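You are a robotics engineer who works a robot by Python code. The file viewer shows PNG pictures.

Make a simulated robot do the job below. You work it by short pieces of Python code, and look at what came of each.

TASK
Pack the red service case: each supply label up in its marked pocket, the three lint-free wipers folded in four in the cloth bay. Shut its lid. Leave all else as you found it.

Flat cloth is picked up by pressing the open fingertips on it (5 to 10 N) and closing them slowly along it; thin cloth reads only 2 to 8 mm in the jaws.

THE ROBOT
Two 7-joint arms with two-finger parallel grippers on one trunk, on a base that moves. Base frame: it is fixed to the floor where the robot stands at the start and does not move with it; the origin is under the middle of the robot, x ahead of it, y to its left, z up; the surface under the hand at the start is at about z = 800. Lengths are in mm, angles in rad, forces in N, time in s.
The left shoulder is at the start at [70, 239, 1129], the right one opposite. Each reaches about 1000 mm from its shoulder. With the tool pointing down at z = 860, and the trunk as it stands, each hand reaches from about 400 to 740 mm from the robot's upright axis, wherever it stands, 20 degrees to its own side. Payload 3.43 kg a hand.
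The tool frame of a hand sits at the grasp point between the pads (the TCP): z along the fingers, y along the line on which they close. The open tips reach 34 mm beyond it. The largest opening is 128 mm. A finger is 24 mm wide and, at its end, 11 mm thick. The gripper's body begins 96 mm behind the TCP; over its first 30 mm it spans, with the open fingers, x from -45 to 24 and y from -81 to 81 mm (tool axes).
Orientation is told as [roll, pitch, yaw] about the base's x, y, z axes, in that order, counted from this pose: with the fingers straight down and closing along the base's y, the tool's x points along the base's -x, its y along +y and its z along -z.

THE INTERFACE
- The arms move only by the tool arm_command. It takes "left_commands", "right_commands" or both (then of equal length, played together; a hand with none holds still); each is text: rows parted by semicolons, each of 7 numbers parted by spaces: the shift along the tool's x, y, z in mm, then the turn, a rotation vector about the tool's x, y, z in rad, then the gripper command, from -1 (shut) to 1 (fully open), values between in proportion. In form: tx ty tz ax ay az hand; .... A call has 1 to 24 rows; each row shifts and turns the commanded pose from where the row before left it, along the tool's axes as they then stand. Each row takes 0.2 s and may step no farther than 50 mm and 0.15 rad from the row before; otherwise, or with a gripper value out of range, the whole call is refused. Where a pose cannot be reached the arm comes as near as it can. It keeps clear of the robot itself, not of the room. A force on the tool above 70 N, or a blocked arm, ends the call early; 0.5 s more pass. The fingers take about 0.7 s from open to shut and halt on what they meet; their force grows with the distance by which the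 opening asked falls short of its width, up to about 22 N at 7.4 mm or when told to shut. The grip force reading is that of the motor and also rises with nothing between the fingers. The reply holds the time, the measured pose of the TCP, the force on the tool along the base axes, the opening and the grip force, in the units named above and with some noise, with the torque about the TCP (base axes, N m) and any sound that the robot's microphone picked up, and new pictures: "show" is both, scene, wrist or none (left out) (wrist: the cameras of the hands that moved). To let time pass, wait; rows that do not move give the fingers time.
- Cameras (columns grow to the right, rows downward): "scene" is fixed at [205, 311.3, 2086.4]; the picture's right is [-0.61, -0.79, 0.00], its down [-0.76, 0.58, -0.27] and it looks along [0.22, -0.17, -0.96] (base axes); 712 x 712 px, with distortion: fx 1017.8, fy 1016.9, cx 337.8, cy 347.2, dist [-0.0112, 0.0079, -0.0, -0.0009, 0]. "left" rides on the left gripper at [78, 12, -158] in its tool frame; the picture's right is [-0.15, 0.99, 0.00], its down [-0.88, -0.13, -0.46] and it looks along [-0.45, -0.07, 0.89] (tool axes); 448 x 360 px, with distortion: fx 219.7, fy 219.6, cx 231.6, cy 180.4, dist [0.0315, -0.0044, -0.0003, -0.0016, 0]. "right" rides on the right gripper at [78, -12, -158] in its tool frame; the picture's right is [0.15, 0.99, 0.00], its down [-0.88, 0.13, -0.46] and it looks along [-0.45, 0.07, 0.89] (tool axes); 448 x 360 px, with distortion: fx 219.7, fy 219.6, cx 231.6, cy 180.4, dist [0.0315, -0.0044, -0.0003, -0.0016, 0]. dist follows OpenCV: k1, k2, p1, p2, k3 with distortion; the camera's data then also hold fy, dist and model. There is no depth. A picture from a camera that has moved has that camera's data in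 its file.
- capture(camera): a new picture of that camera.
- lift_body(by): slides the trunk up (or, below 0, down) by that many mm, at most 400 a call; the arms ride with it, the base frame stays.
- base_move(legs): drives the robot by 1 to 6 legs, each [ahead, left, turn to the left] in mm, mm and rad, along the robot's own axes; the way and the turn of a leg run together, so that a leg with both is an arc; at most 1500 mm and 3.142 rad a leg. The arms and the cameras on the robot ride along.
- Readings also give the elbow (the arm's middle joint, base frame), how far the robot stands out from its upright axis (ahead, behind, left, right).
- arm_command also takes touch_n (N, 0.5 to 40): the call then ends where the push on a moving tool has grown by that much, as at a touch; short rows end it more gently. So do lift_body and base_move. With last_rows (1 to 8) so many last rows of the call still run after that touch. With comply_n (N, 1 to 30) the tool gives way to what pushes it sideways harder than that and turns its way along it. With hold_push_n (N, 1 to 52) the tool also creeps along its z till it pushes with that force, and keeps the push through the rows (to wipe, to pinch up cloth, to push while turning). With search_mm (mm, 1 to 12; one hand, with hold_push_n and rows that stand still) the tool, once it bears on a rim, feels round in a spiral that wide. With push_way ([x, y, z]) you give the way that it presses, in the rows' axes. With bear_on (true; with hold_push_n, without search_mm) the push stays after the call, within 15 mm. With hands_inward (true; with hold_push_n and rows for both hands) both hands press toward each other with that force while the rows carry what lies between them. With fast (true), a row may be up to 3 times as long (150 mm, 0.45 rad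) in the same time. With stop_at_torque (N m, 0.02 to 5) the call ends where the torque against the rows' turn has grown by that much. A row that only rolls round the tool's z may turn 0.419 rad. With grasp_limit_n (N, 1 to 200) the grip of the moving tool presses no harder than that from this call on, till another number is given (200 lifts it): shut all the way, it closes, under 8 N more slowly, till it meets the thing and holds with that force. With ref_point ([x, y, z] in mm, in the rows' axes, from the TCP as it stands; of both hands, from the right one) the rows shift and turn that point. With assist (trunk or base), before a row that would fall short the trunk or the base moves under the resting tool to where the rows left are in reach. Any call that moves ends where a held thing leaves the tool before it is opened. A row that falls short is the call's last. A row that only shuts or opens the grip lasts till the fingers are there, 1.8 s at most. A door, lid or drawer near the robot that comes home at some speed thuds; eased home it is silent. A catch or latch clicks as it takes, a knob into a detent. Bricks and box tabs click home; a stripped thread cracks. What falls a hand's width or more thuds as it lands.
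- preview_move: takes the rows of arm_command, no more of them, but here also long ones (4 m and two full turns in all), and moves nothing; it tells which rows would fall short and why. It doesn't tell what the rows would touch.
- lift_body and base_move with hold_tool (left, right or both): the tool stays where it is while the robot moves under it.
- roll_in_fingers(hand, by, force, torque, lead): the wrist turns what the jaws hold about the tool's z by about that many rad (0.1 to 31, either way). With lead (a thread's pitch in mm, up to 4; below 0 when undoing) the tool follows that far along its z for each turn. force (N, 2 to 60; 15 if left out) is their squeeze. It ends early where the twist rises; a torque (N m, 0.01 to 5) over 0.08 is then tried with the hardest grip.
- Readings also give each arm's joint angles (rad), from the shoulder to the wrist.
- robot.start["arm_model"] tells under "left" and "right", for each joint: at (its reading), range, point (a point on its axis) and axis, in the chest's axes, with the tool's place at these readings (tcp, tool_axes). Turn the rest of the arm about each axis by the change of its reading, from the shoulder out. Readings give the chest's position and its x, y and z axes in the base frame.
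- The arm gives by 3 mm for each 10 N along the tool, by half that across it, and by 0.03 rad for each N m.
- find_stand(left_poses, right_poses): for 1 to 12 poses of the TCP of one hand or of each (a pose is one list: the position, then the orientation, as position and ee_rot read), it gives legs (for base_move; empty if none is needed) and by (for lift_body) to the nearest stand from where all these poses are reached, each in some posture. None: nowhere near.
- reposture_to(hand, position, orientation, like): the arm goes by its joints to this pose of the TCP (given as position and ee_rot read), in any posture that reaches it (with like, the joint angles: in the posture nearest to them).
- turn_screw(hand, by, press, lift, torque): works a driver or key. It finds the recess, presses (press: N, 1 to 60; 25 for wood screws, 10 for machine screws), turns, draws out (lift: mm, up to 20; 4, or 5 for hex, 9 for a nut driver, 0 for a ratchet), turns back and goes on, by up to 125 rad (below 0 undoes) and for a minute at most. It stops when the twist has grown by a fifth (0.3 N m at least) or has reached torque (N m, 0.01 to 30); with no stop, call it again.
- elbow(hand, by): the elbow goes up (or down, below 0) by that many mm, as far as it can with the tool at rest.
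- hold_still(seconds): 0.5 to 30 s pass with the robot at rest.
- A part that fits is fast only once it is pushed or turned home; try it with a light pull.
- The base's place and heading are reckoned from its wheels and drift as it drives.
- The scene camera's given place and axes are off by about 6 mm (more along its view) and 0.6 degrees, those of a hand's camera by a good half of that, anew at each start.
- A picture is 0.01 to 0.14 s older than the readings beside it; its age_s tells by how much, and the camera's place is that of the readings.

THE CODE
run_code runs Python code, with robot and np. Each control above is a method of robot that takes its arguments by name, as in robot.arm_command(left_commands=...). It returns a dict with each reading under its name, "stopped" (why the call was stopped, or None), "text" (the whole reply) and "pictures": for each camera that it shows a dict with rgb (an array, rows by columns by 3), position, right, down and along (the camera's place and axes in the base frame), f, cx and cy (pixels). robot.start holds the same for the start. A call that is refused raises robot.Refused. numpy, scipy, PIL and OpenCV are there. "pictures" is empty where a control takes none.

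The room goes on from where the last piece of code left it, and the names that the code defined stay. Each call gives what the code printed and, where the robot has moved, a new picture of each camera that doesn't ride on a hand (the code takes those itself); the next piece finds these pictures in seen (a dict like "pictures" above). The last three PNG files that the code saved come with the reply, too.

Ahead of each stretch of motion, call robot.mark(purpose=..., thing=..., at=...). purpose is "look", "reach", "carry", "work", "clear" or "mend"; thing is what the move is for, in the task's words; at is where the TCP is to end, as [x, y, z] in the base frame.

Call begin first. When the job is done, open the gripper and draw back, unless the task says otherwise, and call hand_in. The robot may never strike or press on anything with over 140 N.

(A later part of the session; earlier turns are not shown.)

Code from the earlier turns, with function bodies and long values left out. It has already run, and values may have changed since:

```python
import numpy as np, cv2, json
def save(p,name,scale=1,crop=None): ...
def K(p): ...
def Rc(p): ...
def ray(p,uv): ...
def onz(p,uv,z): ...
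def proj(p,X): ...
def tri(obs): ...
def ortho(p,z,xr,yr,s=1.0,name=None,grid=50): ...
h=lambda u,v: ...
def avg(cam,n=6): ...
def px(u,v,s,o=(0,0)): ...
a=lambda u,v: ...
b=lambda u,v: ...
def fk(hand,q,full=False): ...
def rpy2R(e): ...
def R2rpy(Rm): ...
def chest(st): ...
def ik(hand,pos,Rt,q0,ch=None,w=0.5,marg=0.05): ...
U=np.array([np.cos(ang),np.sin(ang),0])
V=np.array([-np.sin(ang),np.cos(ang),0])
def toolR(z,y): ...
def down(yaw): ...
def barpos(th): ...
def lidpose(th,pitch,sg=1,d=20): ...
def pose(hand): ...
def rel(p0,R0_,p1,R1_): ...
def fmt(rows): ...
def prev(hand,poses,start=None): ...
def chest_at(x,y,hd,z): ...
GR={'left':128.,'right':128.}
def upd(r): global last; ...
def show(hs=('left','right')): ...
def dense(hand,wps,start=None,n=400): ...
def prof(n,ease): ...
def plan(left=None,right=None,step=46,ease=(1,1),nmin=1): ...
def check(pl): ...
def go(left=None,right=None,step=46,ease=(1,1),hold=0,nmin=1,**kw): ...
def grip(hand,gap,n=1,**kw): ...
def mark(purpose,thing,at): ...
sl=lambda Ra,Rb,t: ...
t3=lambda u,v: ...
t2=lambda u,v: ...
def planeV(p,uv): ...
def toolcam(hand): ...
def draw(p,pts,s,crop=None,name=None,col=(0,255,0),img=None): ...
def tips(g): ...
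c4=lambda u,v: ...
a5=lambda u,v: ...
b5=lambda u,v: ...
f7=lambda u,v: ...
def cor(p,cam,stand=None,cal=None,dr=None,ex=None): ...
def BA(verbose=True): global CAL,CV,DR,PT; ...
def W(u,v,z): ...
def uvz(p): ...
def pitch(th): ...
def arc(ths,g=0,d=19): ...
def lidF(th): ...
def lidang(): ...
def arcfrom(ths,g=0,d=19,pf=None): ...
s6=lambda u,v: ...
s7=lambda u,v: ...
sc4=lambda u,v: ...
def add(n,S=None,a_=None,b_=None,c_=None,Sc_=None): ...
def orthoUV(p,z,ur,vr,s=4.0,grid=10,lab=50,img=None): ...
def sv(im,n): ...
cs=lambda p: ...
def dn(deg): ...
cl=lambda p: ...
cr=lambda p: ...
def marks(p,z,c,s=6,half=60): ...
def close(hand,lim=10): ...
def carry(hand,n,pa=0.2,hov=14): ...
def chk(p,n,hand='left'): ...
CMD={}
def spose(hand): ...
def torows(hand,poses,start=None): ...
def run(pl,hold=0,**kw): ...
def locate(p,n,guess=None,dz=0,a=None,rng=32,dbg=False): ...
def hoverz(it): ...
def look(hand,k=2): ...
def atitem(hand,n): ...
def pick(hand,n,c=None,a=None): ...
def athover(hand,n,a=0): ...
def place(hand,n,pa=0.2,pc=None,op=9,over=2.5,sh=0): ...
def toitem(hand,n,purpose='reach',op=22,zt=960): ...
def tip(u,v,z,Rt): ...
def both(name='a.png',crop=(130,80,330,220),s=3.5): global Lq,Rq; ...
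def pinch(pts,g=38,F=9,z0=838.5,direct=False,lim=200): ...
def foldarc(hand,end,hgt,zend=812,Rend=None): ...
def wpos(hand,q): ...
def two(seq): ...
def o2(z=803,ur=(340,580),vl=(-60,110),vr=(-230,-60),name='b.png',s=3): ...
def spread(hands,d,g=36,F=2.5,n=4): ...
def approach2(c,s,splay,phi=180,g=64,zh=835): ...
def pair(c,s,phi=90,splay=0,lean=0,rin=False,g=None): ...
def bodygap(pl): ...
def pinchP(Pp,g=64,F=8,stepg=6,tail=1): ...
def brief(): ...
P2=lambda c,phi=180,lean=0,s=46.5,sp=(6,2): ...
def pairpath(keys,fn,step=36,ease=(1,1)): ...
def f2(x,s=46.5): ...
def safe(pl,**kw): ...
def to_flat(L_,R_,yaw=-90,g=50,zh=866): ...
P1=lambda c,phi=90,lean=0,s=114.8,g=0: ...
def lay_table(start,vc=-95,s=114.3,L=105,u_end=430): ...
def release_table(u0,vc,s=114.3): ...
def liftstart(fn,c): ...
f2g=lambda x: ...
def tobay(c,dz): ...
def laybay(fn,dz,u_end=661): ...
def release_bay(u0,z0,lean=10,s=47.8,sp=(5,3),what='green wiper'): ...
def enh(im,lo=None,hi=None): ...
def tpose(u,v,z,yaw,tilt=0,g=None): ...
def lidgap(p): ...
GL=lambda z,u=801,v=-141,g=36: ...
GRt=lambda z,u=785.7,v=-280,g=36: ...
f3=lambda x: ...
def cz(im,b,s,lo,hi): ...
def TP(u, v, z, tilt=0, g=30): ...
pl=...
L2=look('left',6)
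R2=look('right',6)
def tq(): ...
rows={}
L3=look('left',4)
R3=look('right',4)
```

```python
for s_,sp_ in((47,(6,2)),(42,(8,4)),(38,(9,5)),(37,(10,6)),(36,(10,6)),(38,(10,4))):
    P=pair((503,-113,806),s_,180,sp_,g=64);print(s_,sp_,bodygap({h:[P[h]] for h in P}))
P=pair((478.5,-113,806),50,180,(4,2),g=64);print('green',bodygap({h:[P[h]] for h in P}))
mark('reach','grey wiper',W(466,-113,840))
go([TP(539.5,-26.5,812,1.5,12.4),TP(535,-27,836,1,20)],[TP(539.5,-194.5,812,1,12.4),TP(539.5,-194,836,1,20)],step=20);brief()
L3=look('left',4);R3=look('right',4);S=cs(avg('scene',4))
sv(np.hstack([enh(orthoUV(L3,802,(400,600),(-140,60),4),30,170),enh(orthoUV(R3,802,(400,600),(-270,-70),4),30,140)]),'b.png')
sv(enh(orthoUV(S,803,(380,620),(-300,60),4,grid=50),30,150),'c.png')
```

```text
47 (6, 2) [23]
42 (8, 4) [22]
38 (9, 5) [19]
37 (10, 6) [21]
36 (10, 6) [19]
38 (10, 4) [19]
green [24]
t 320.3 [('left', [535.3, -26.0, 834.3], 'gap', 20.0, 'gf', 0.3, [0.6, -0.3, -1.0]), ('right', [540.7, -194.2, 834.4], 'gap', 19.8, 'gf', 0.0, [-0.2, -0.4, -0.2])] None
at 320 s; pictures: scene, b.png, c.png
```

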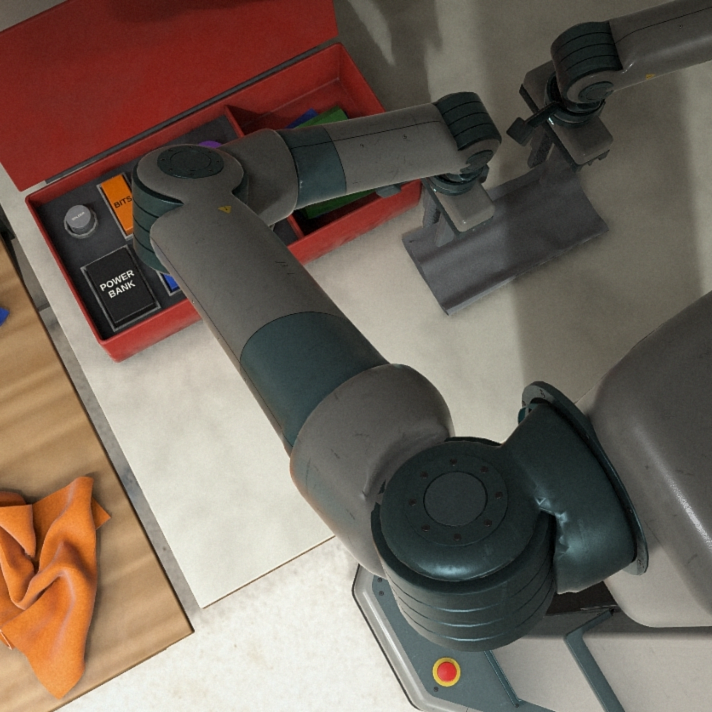

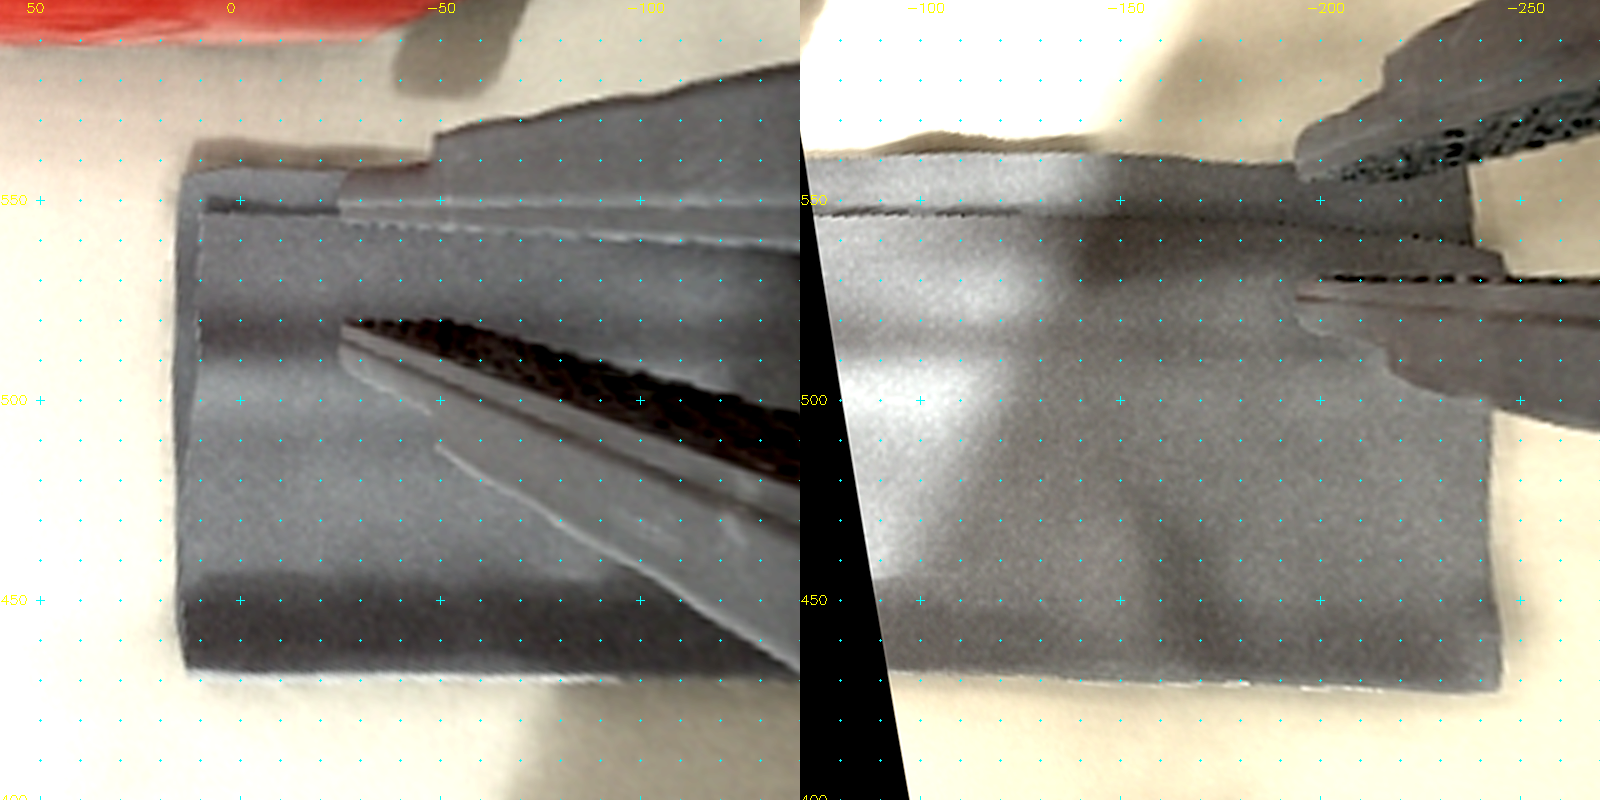

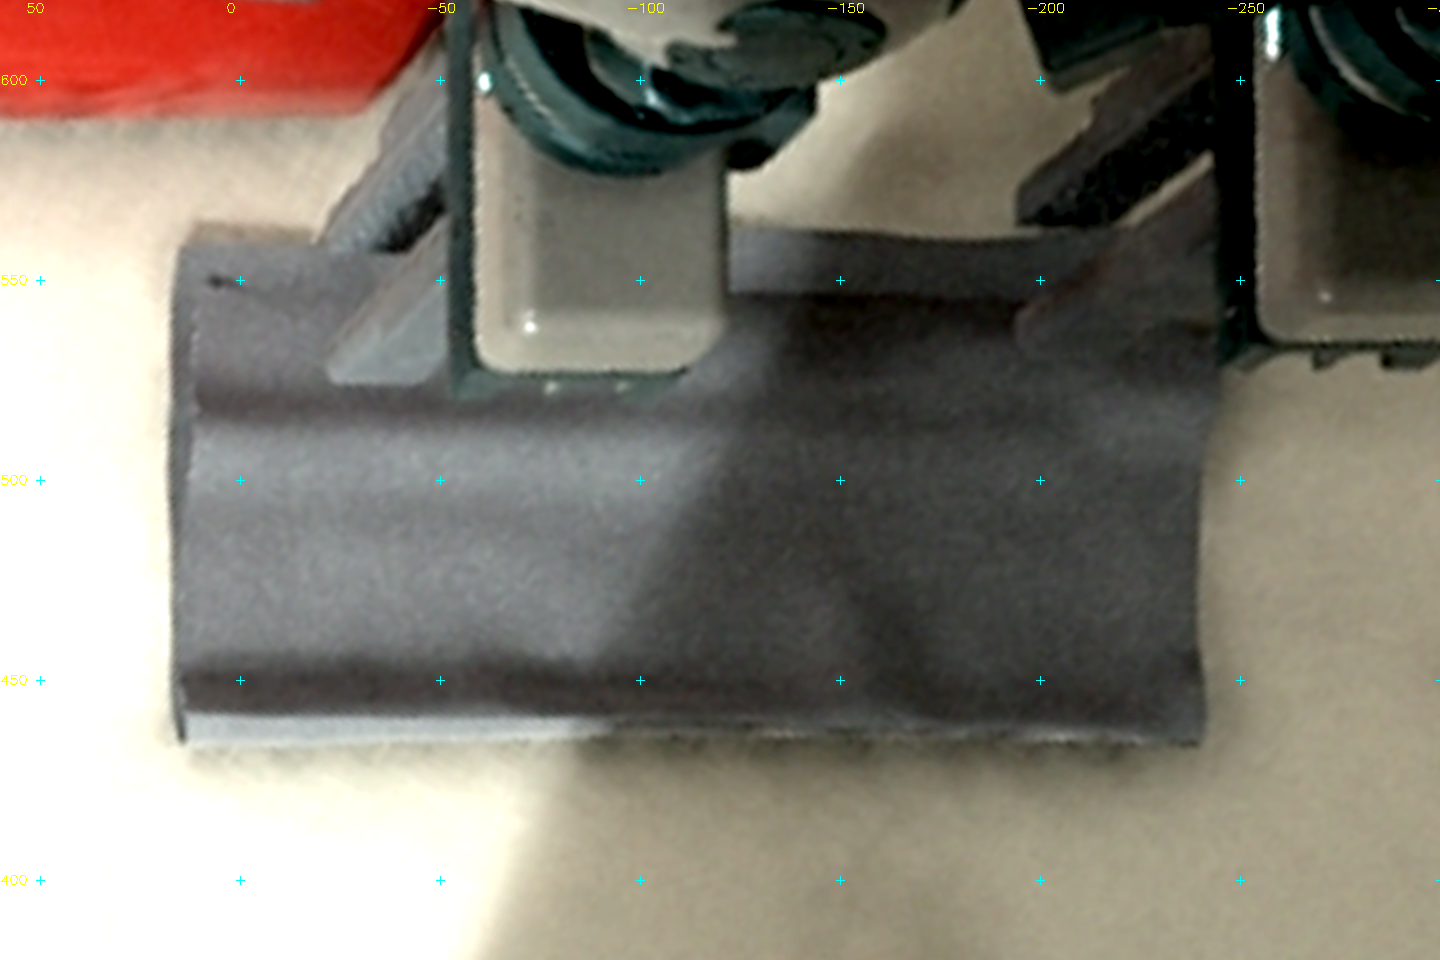

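```python
uc,vc,s2,sp2=497.5,-114,42,(7,5)
RL=pose('left')[1];RR=pose('right')[1]
E=pair((uc,vc,832),s2,180,sp2,g=64);eL=uvz(E['left'][0]);eR=uvz(E['right'][0]);print(eL,eR)
Lw=[(W(480,-28,880),sl(RL,E['left'][1],.55),50),(W(eL[0]-6,-75,880),sl(RL,E['left'][1],.95),64),E['left']]
Rw=[(W(552,-192,880),sl(RR,E['right'][1],.55),50),(W(eR[0]+6,-155,880),sl(RR,E['right'][1],.95),64),E['right']]
pl=plan(Lw,Rw);print(check(pl),bodygap(pl),[lidgap(p) for p in pl['right']])
```

```text
[ 451.4 -114.   865.7] [ 542.5 -114.   865.9]
(14, 'every row is in reach') [20, 20, 26, 38, 44, 44, 43, 34, 25, 22, 23, 26, 23, 22] [247, 247, 236, 227, 220, 216, 215, 217, 216, 209, 203, 198, 189, 186]
at 320 s; pictures: scene
```

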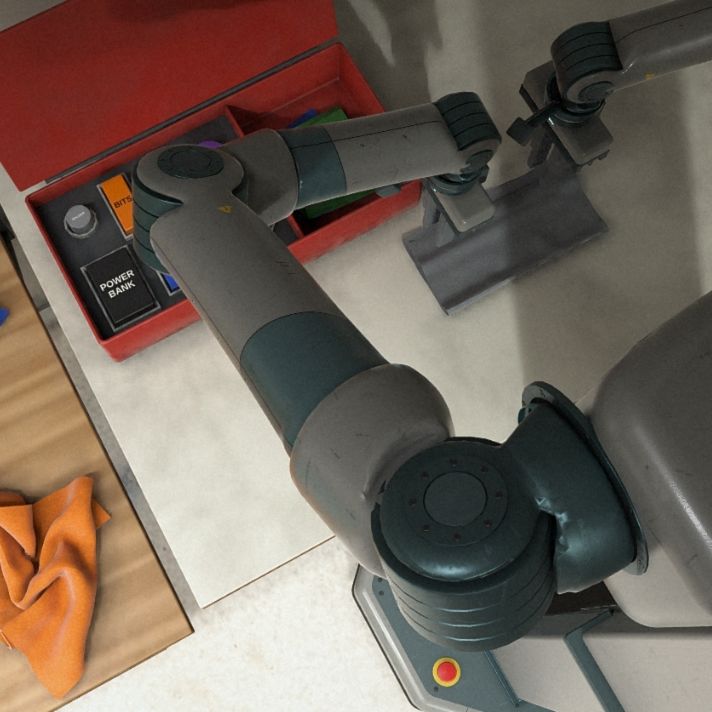

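```python
run(pl);brief()
Lq=look('left',3);Rq=look('right',3)
a=enh(orthoUV(Lq,803,(410,590),(-270,40),3),30,170);b=enh(orthoUV(Rq,803,(410,590),(-270,40),3),30,170)
sv(np.hstack([a,b]),'b.png')
```

```text
t 323.6 [('left', [455.7, -114.4, 831.5], 'gap', 63.6, 'gf', 0.1, [0.7, 0.3, -0.9]), ('right', [539.7, -114.9, 832.6], 'gap', 63.8, 'gf', 0.1, [-0.2, -0.6, 0.4])] None
at 324 s; pictures: scene, b.png
```

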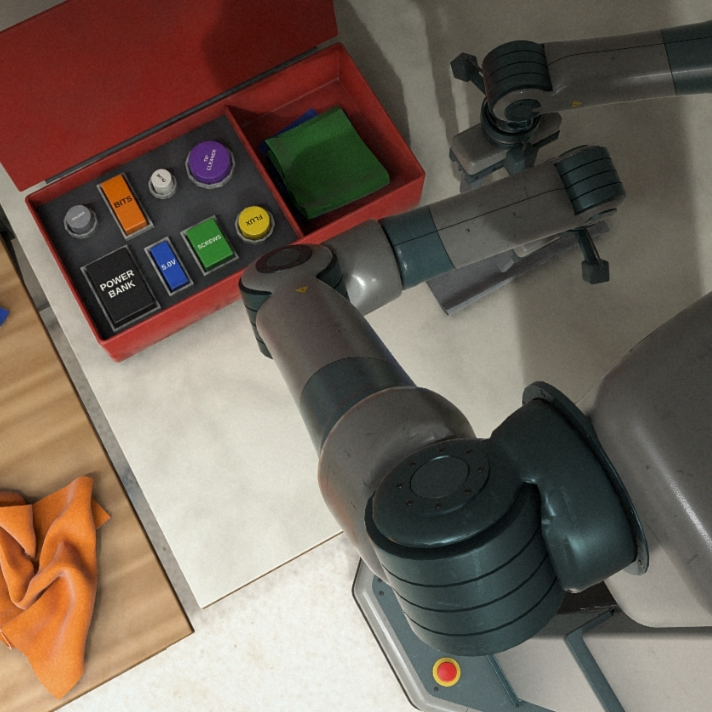

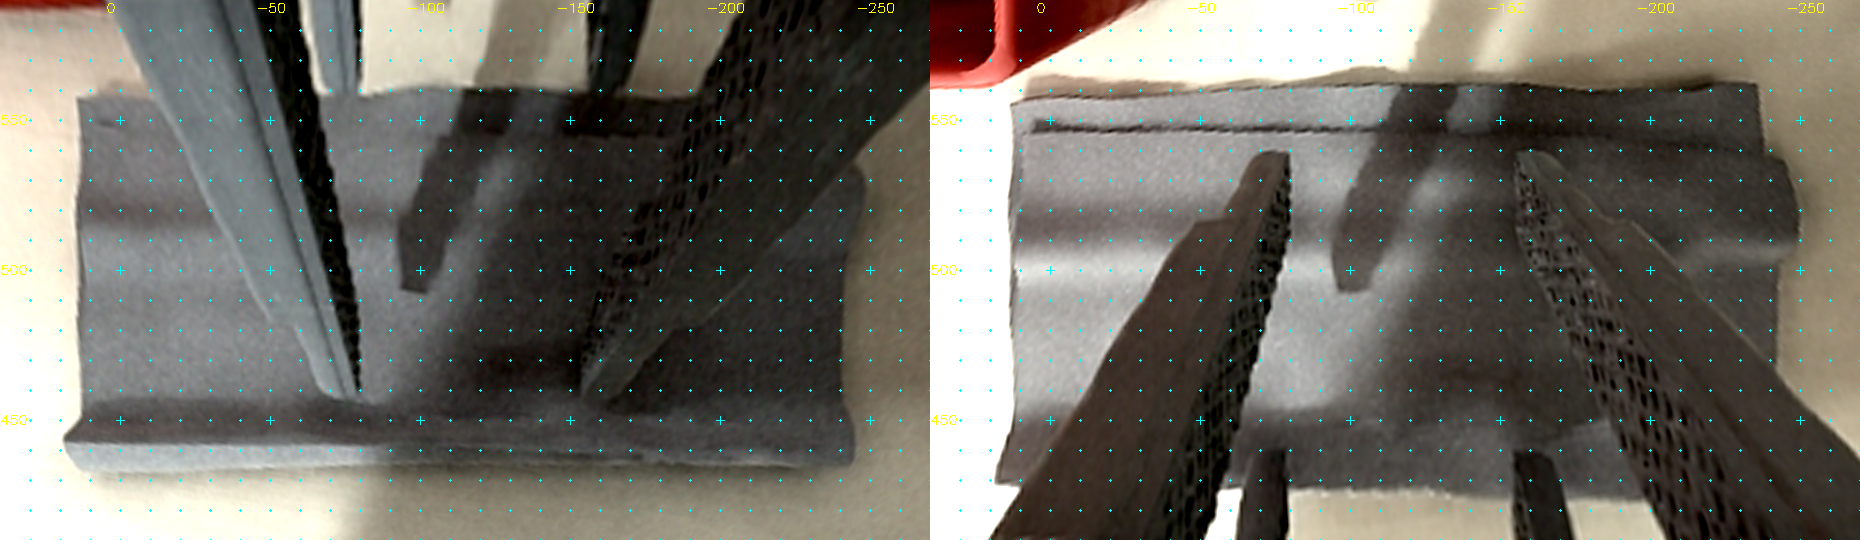

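```python
vc=-113.7
mark('work','grey wiper',W(451,vc,874))
pinchP(pair((uc,vc,806.5),s2,180,sp2,g=64))
fn=lambda x:pair(x[:3],s2,x[3],(8,6),x[4],g=0)
liftstart(fn,(uc,vc))
both(crop=(110,60,350,230),s=3.6)
sv(np.hstack([draw(Lq,[],2,(0,0,448,360)),draw(Rq,[],2,(0,0,448,360))]),'b.png')
```

```text
t 332.1 [('left', [456.1, -113.2, 803.5], 'gap', 7.4, 'gf', 3.4, [1.2, 0.8, 7.3]), ('right', [539.3, -112.6, 802.6], 'gap', 4.0, 'gf', 22.4, [-0.4, -0.3, 7.7])] None
t 334.0 [('left', [455.2, -113.9, 837.2], 'gap', 3.6, 'gf', 22.1, [0.9, -0.3, -1.5]), ('right', [538.4, -114.8, 836.4], 'gap', 3.8, 'gf', 21.9, [-0.3, -0.2, -0.3])] None
at 334 s; pictures: scene, a.png, b.png
```

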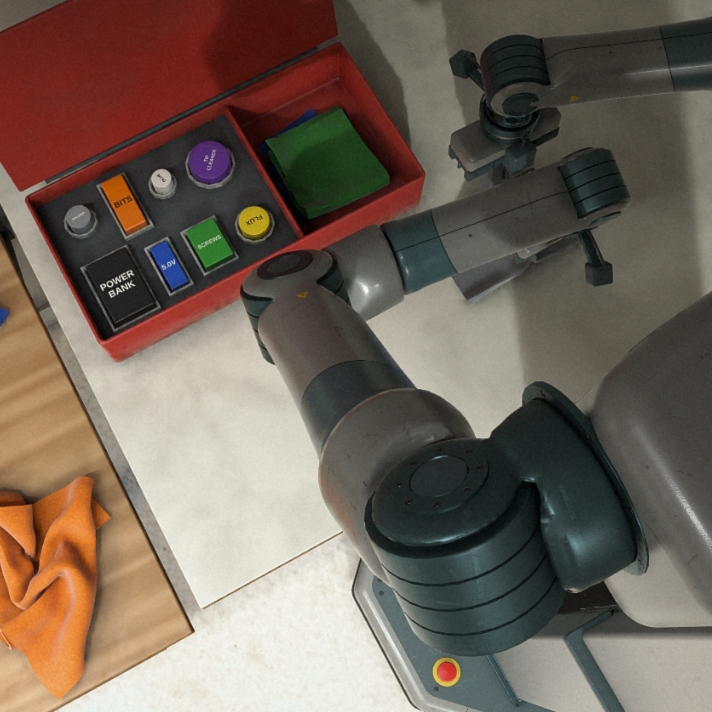

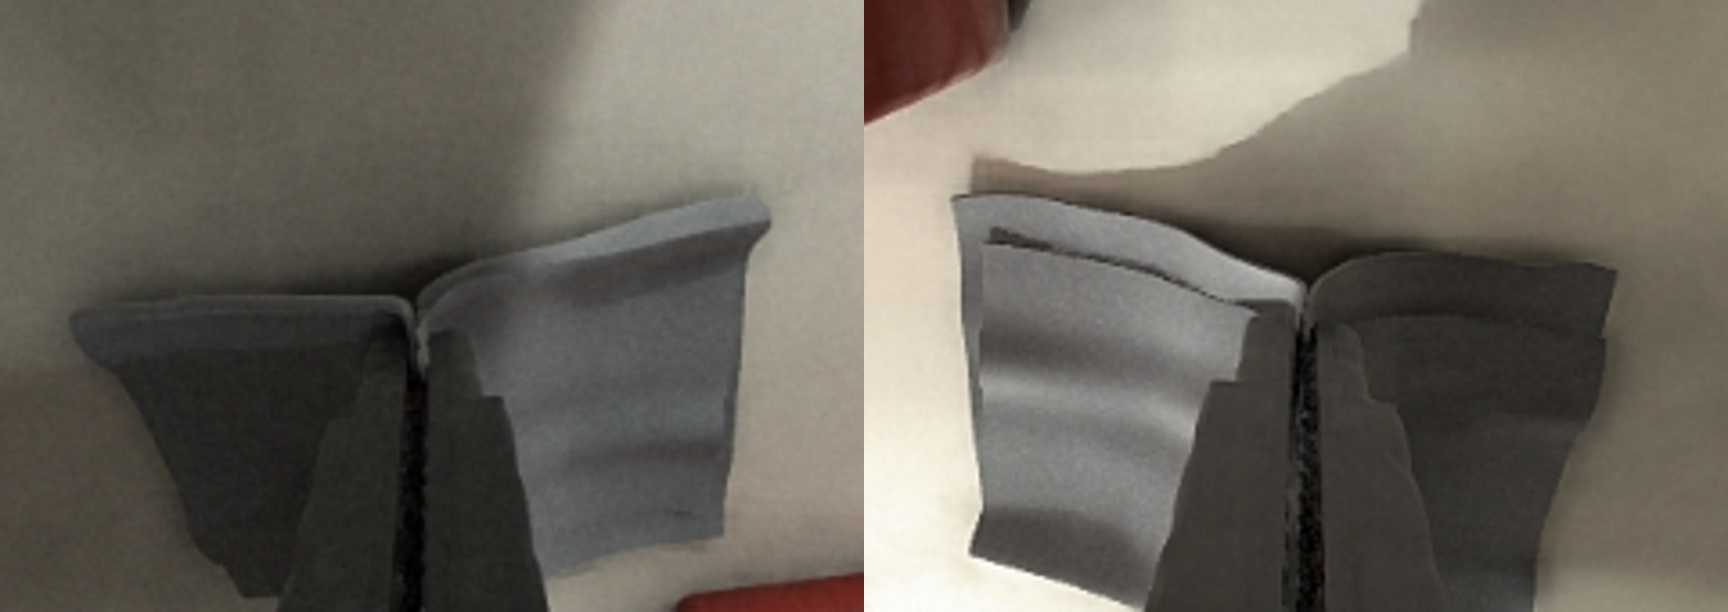

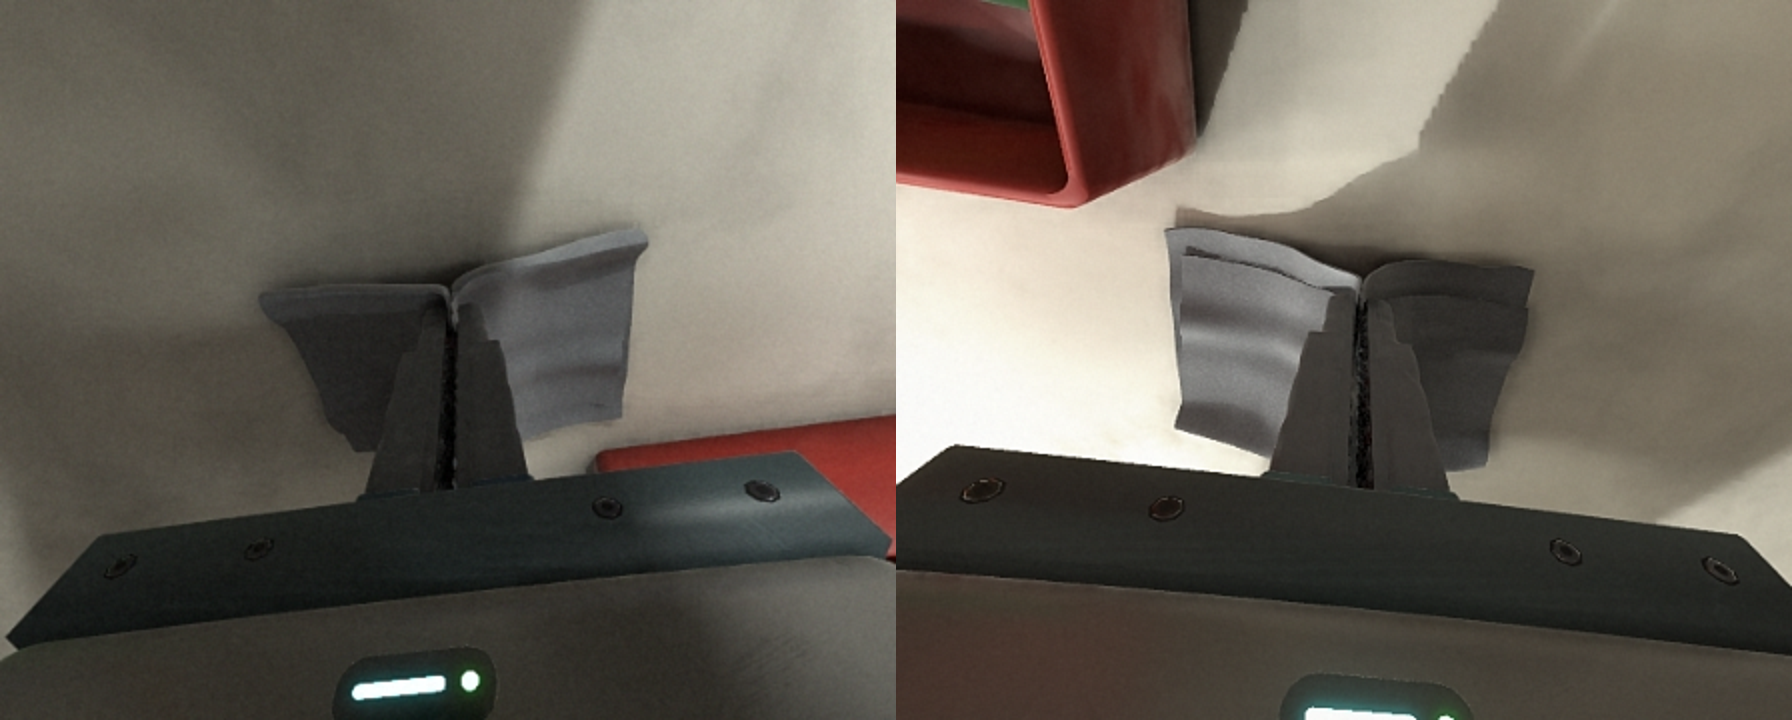

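```python
dz=21
f1=lambda x:pair(x[:3],s2-1.3,x[3],(8,6),x[4],g=0)
f2=lambda x:pair(x[:3],s2-2,x[3],(8,6),x[4],g=0)
pa=pairpath(tobay((uc,vc),dz),f1,42);pb=laybay(f2,dz)
print([lidgap(p) for p in pa['left']][-8:],[lidgap(p) for p in pa['right']][-8:],min(bodygap(pa)),min(bodygap(pb)))
mark('carry','grey wiper',W(655,101,873))
safe(pa);brief()
Lq=look('left');Rq=look('right')
sv(np.hstack([draw(Lq,[],2,(0,0,448,360)),draw(Rq,[],2,(0,0,448,360))]),'b.png')
```

```text
[239, 216, 192, 159, 125, 91, 71, 64] [202, 189, 174, 152, 123, 92, 72, 65] 24 22
19 every row is in reach gap 24
t 339.0 [('left', [781.5, 96.8, 956.0], 'gap', 3.6, 'gf', 22.0, [0.4, 0.2, -1.2]), ('right', [780.8, 17.0, 956.1], 'gap', 3.8, 'gf', 21.3, [0.3, 1.9, 0.3])] None
at 339 s; pictures: scene, b.png
```

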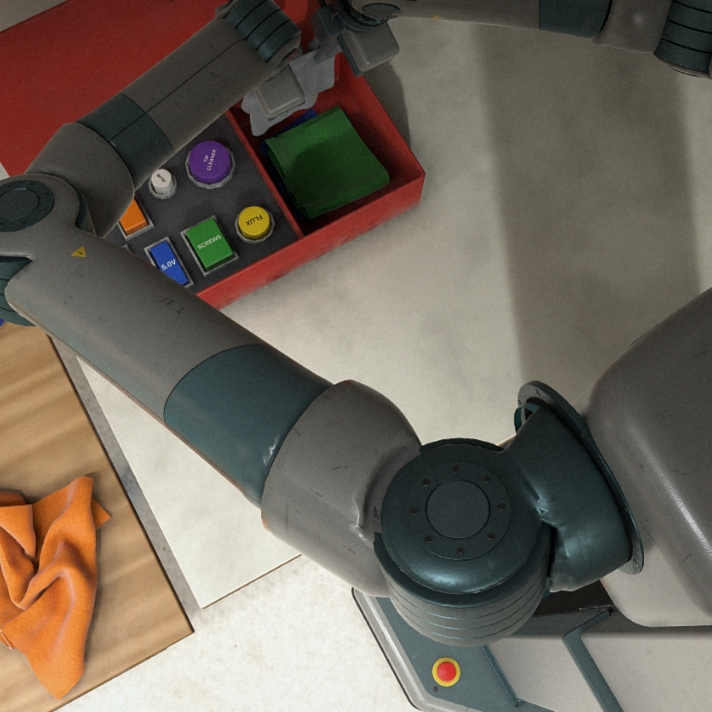

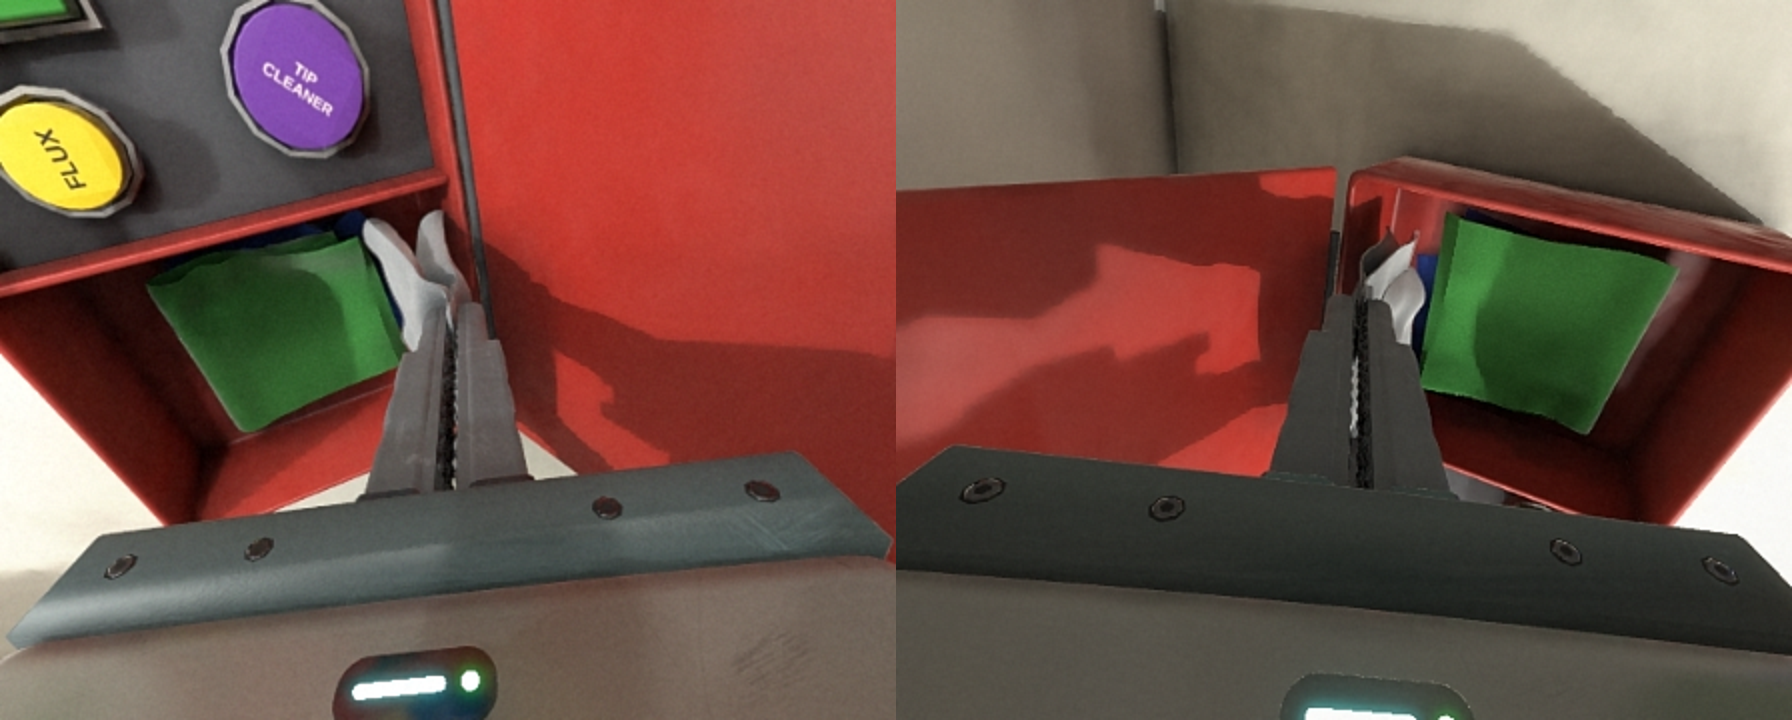

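```python
S=cs(avg('scene',3))
def t2(*a):
    r=tri(list(a)) if tri.__code__.co_argcount==1 and not (tri.__code__.co_flags&4) else tri(*a)
    return r
try:
    for nm,l,r_ in(('g nearL',(147,285),(1590,433)),('g nearR',(245,432),(1678,267)),('g farL',(360,238),(1421,390))):
        print(nm,t2((Lq,(l[0]/2,l[1]/2)),(Rq,((r_[0]-896)/2,r_[1]/2))))
except Exception as e: print('err',e)
sv(np.hstack([draw(Lq,[],7,(160,80,270,190)),draw(S,[],6,(225,20,355,148))[:768]][:1]),'a.png');sv(draw(S,[],7,(225,20,375,160)),'b.png');sv(draw(Rq,[],7,(200,80,310,200)),'c.png')
```

```text
g nearL (array([643.4,  16.1, 828.9]), [np.float64(2.3), np.float64(2.3)])
g nearR (array([ 627.6, -107.8,  827. ]), [np.float64(1.6), np.float64(1.6)])
g farL (array([766.1,  -2.1, 847.1]), [np.float64(3.2), np.float64(3.2)])
at 340 s; pictures: a.png, b.png, c.png
```

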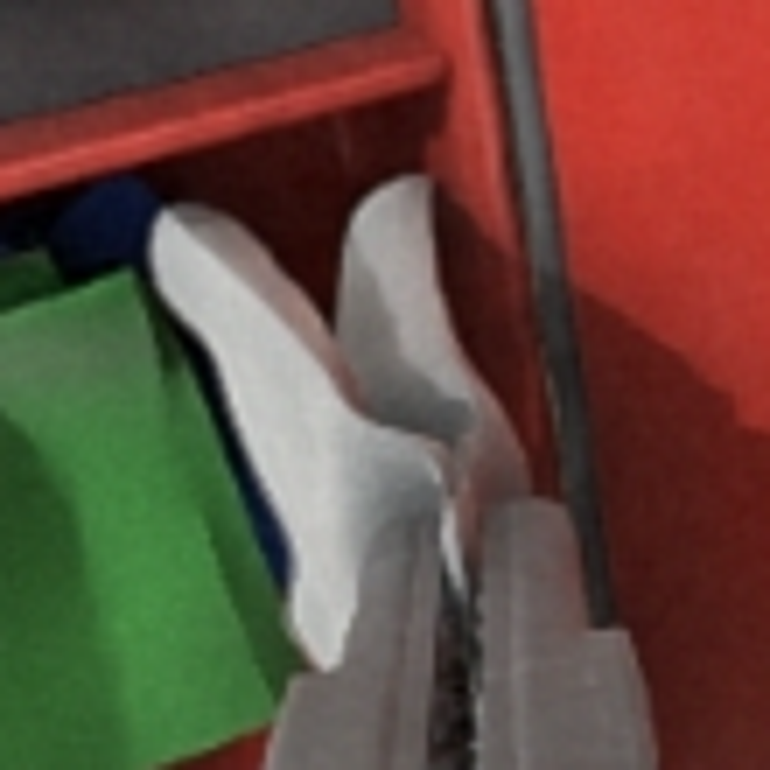

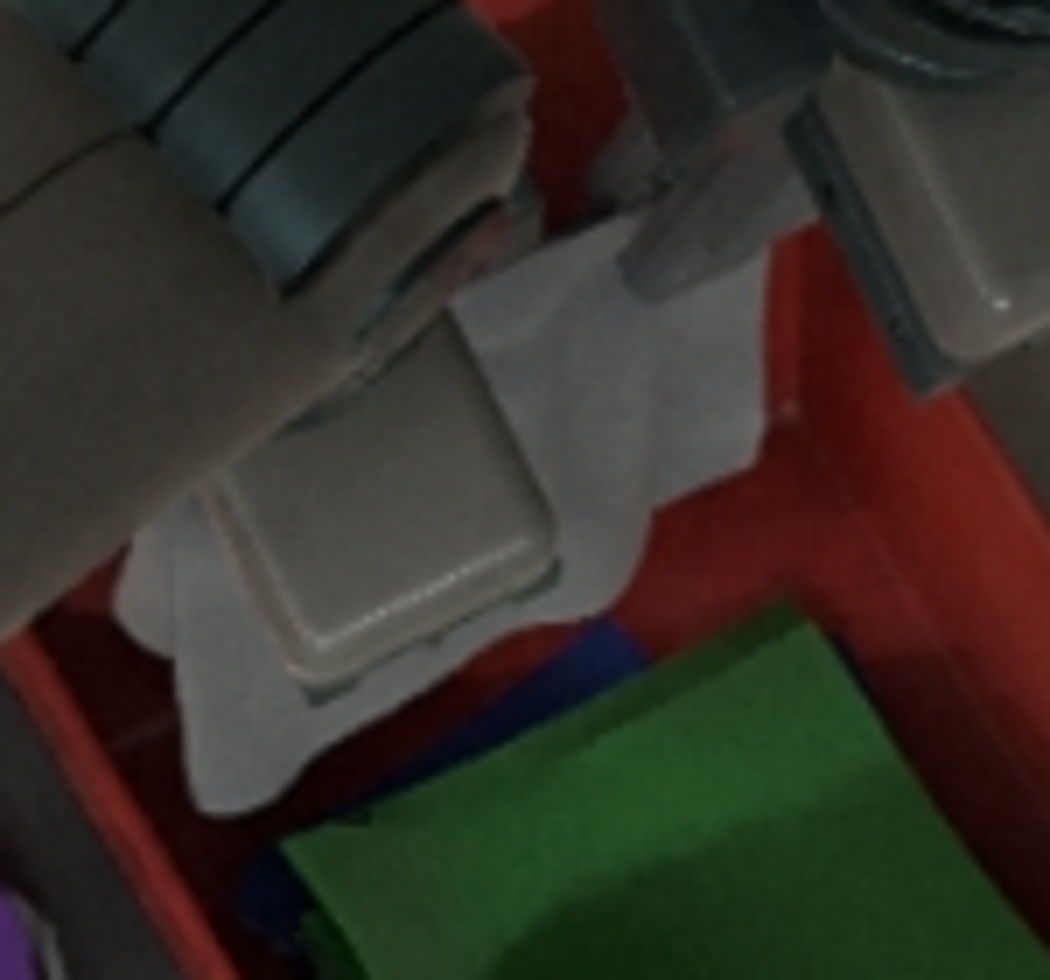

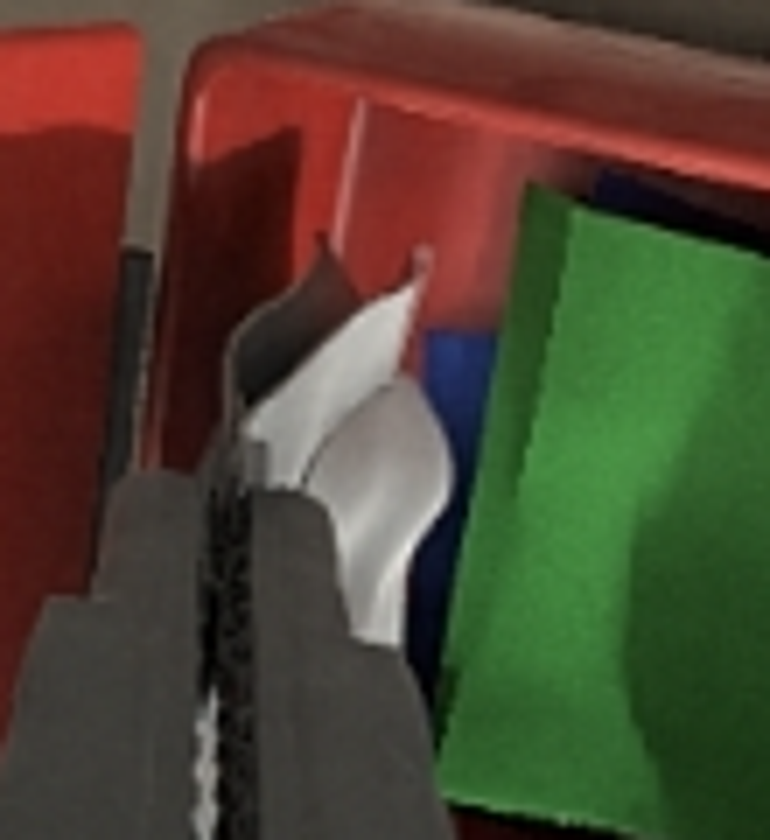

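```python
for nm,obs in (('near half L',[(Lq,(181.4,115)),(S,(254.3,136))]),('far half L',[(Lq,(220.7,105.4)),(S,(241.4,107))]),('inner near R',[(Rq,(260.7,115.7)),(S,(332.9,86.4))]),('outer near R',[(Rq,(257.4,134)),(S,(318,93.6))]),
  ('g farL',[(Lq,(179,118.3)),(S,(265.4,140.7)),(Rq,(262.9,193.6))]),('g farR',[(Rq,(281.7,109.3)),(S,(340.4,108.6))]),('g farR low',[(Rq,(275.4,106)),(S,(337.3,105.5))])):
    X,e=tri(obs);print(nm,uvz(X),np.round(e,1))
```

```text
near half L [760.8 127.6 867.1] [2.3 2.3]
far half L [812.3 122.3 857. ] [1.2 1.2]
inner near R [782.1  -1.2 852.7] [0.6 0.6]
outer near R [781.1  22.2 854.2] [0.2 0.2]
g farL [757.6 115.4 843.2] [2.5 0.7 3. ]
g farR [764.7  -4.9 814.2] [0.8 0.8]
g farR low [775.   -5.4 806.2] [0.6 0.6]
at 340 s; pictures: none, as the robot has not moved
```

```python
pb=pairpath([(780,57,956,90,20),(770,57,938,86,20),(760,57,928,84,20),(738,57,920,85,20),(712,57,902,87,18),(684,57,872,89,14),(661,57,841,90,10)],f2,18)
print(min(lidgap(p) for p in pb['left']))
safe(pb);brief()
Lq=look('left',3);Rq=look('right',3);S=cs(avg('scene',3))
sv(np.hstack([draw(Lq,[],4,(170,40,400,250)),draw(Rq,[],4,(50,40,280,250))]),'a.png')
sv(draw(S,[],5,(225,50,425,230)),'b.png')
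```

```text
62
11 every row is in reach gap 22
t 342.2 [('left', [660.4, 97.5, 840.6], 'gap', 3.6, 'gf', 21.9, [0.3, 0.1, -1.0]), ('right', [660.3, 16.6, 841.2], 'gap', 3.8, 'gf', 21.9, [0.4, 1.1, 0.4])] None
at 342 s; pictures: scene, a.png, b.png
```

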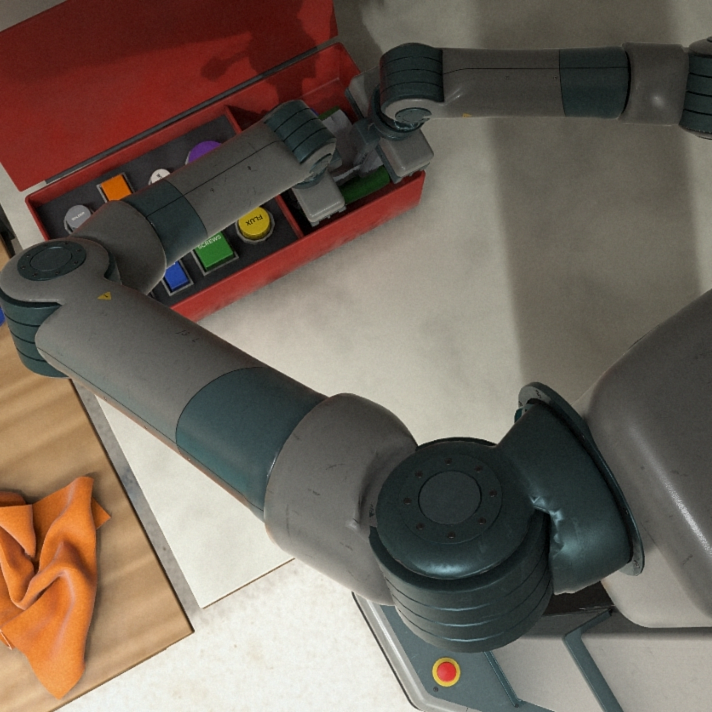

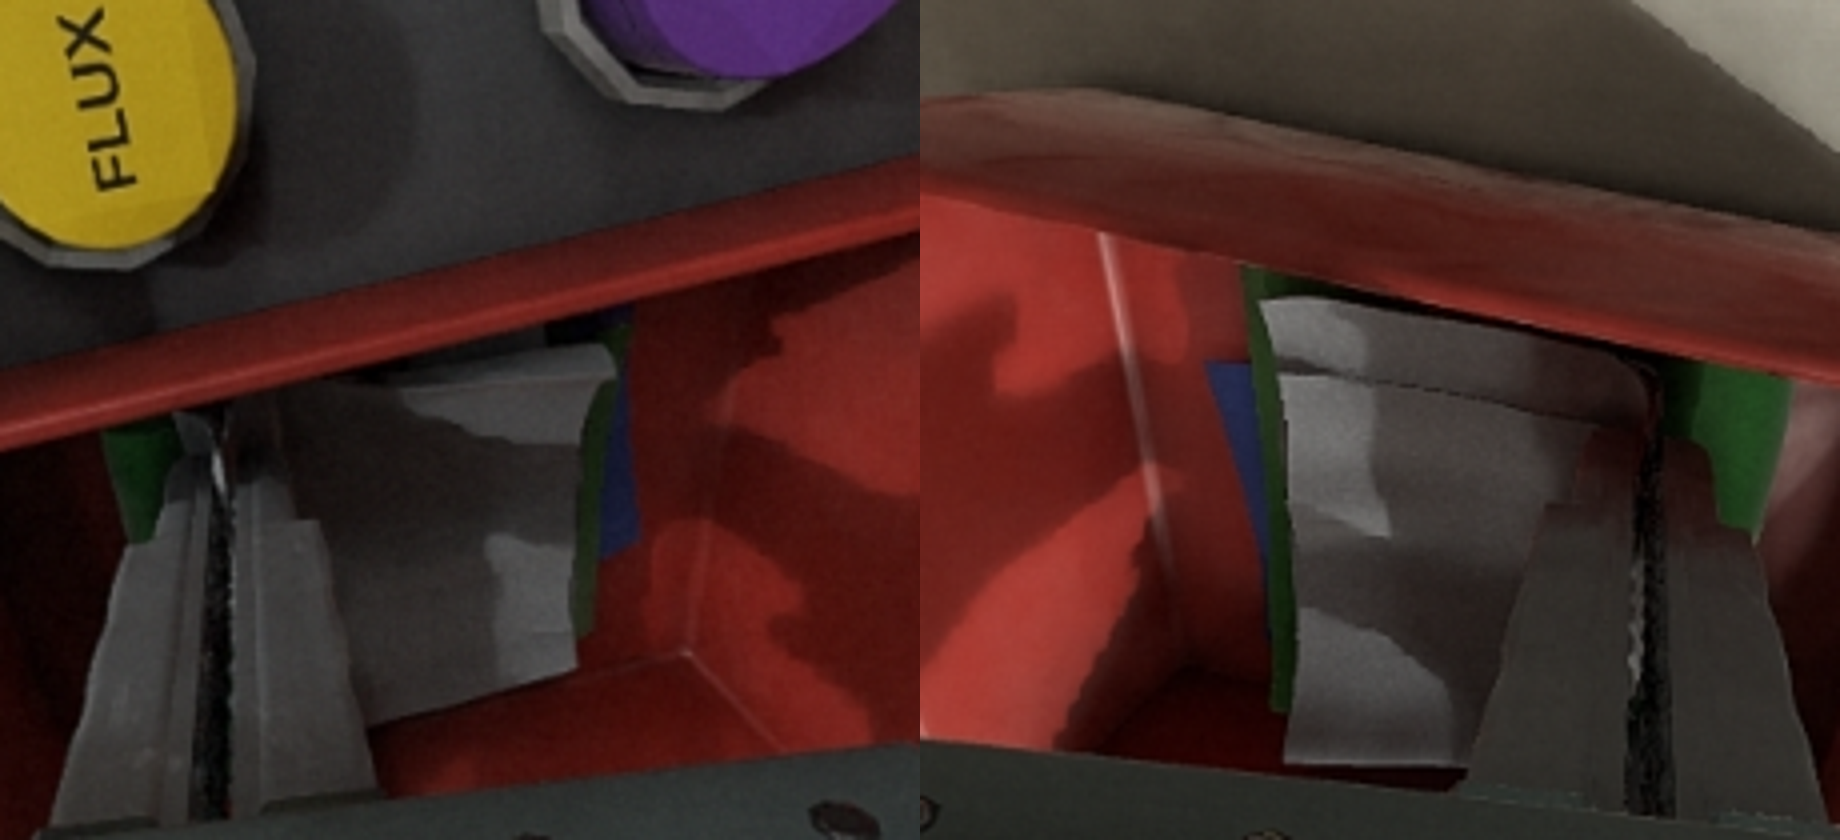

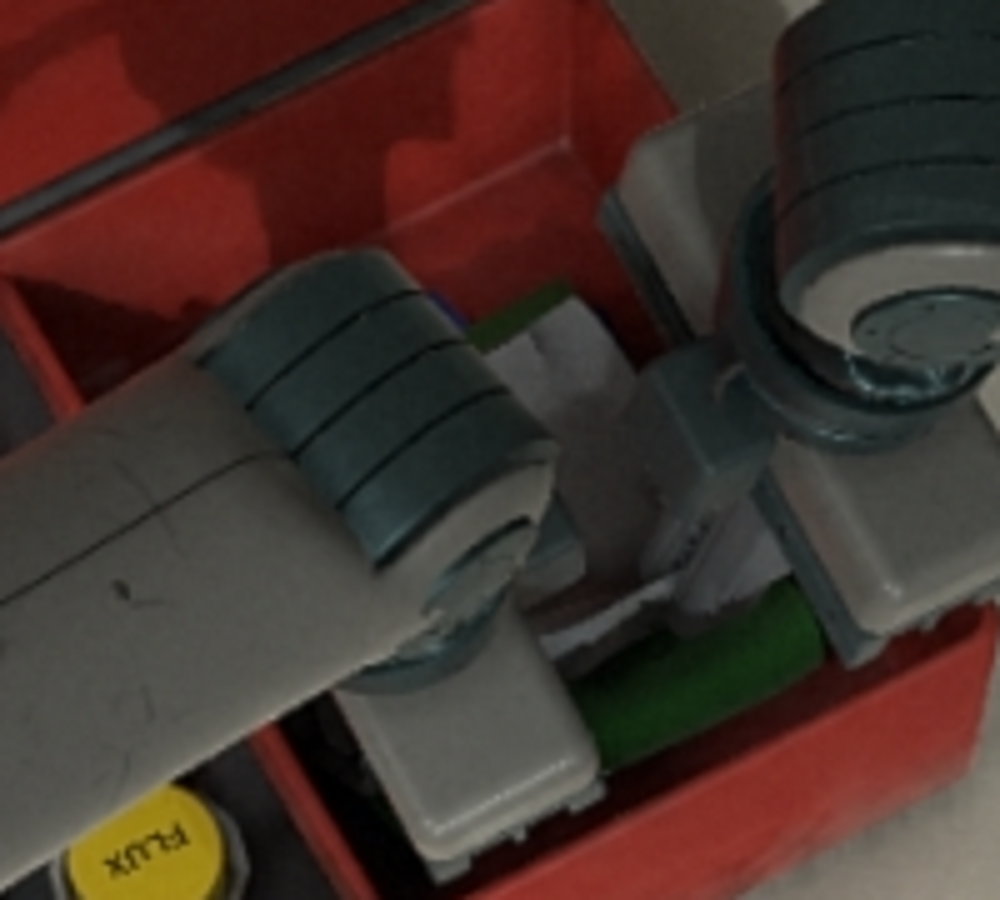

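```python
Lz=look('left',12);Rz=look('right',12)
sv(np.hstack([cz(Lz['rgb'],(240,100,340,170),10,5,90),cz(Rz['rgb'],(120,95,200,165),10,5,110)]),'a.png')
for z in (830,850,860): print(z,uvz(onz(Lz,(170+545/4,40+335/4),z)),uvz(onz(Lz,(170+612/4,40+355/4),z)))
print(uvz(np.array(Lz['position'])))
```

```text
830 [742.  115.4 830. ] [759.7 106.2 830. ]
850 [731.6 124.8 850. ] [747.5 116.6 850. ]
860 [726.5 129.5 860. ] [741.3 121.8 860. ]
[ 645.4  203.2 1017.1]
at 342 s; pictures: a.png
```

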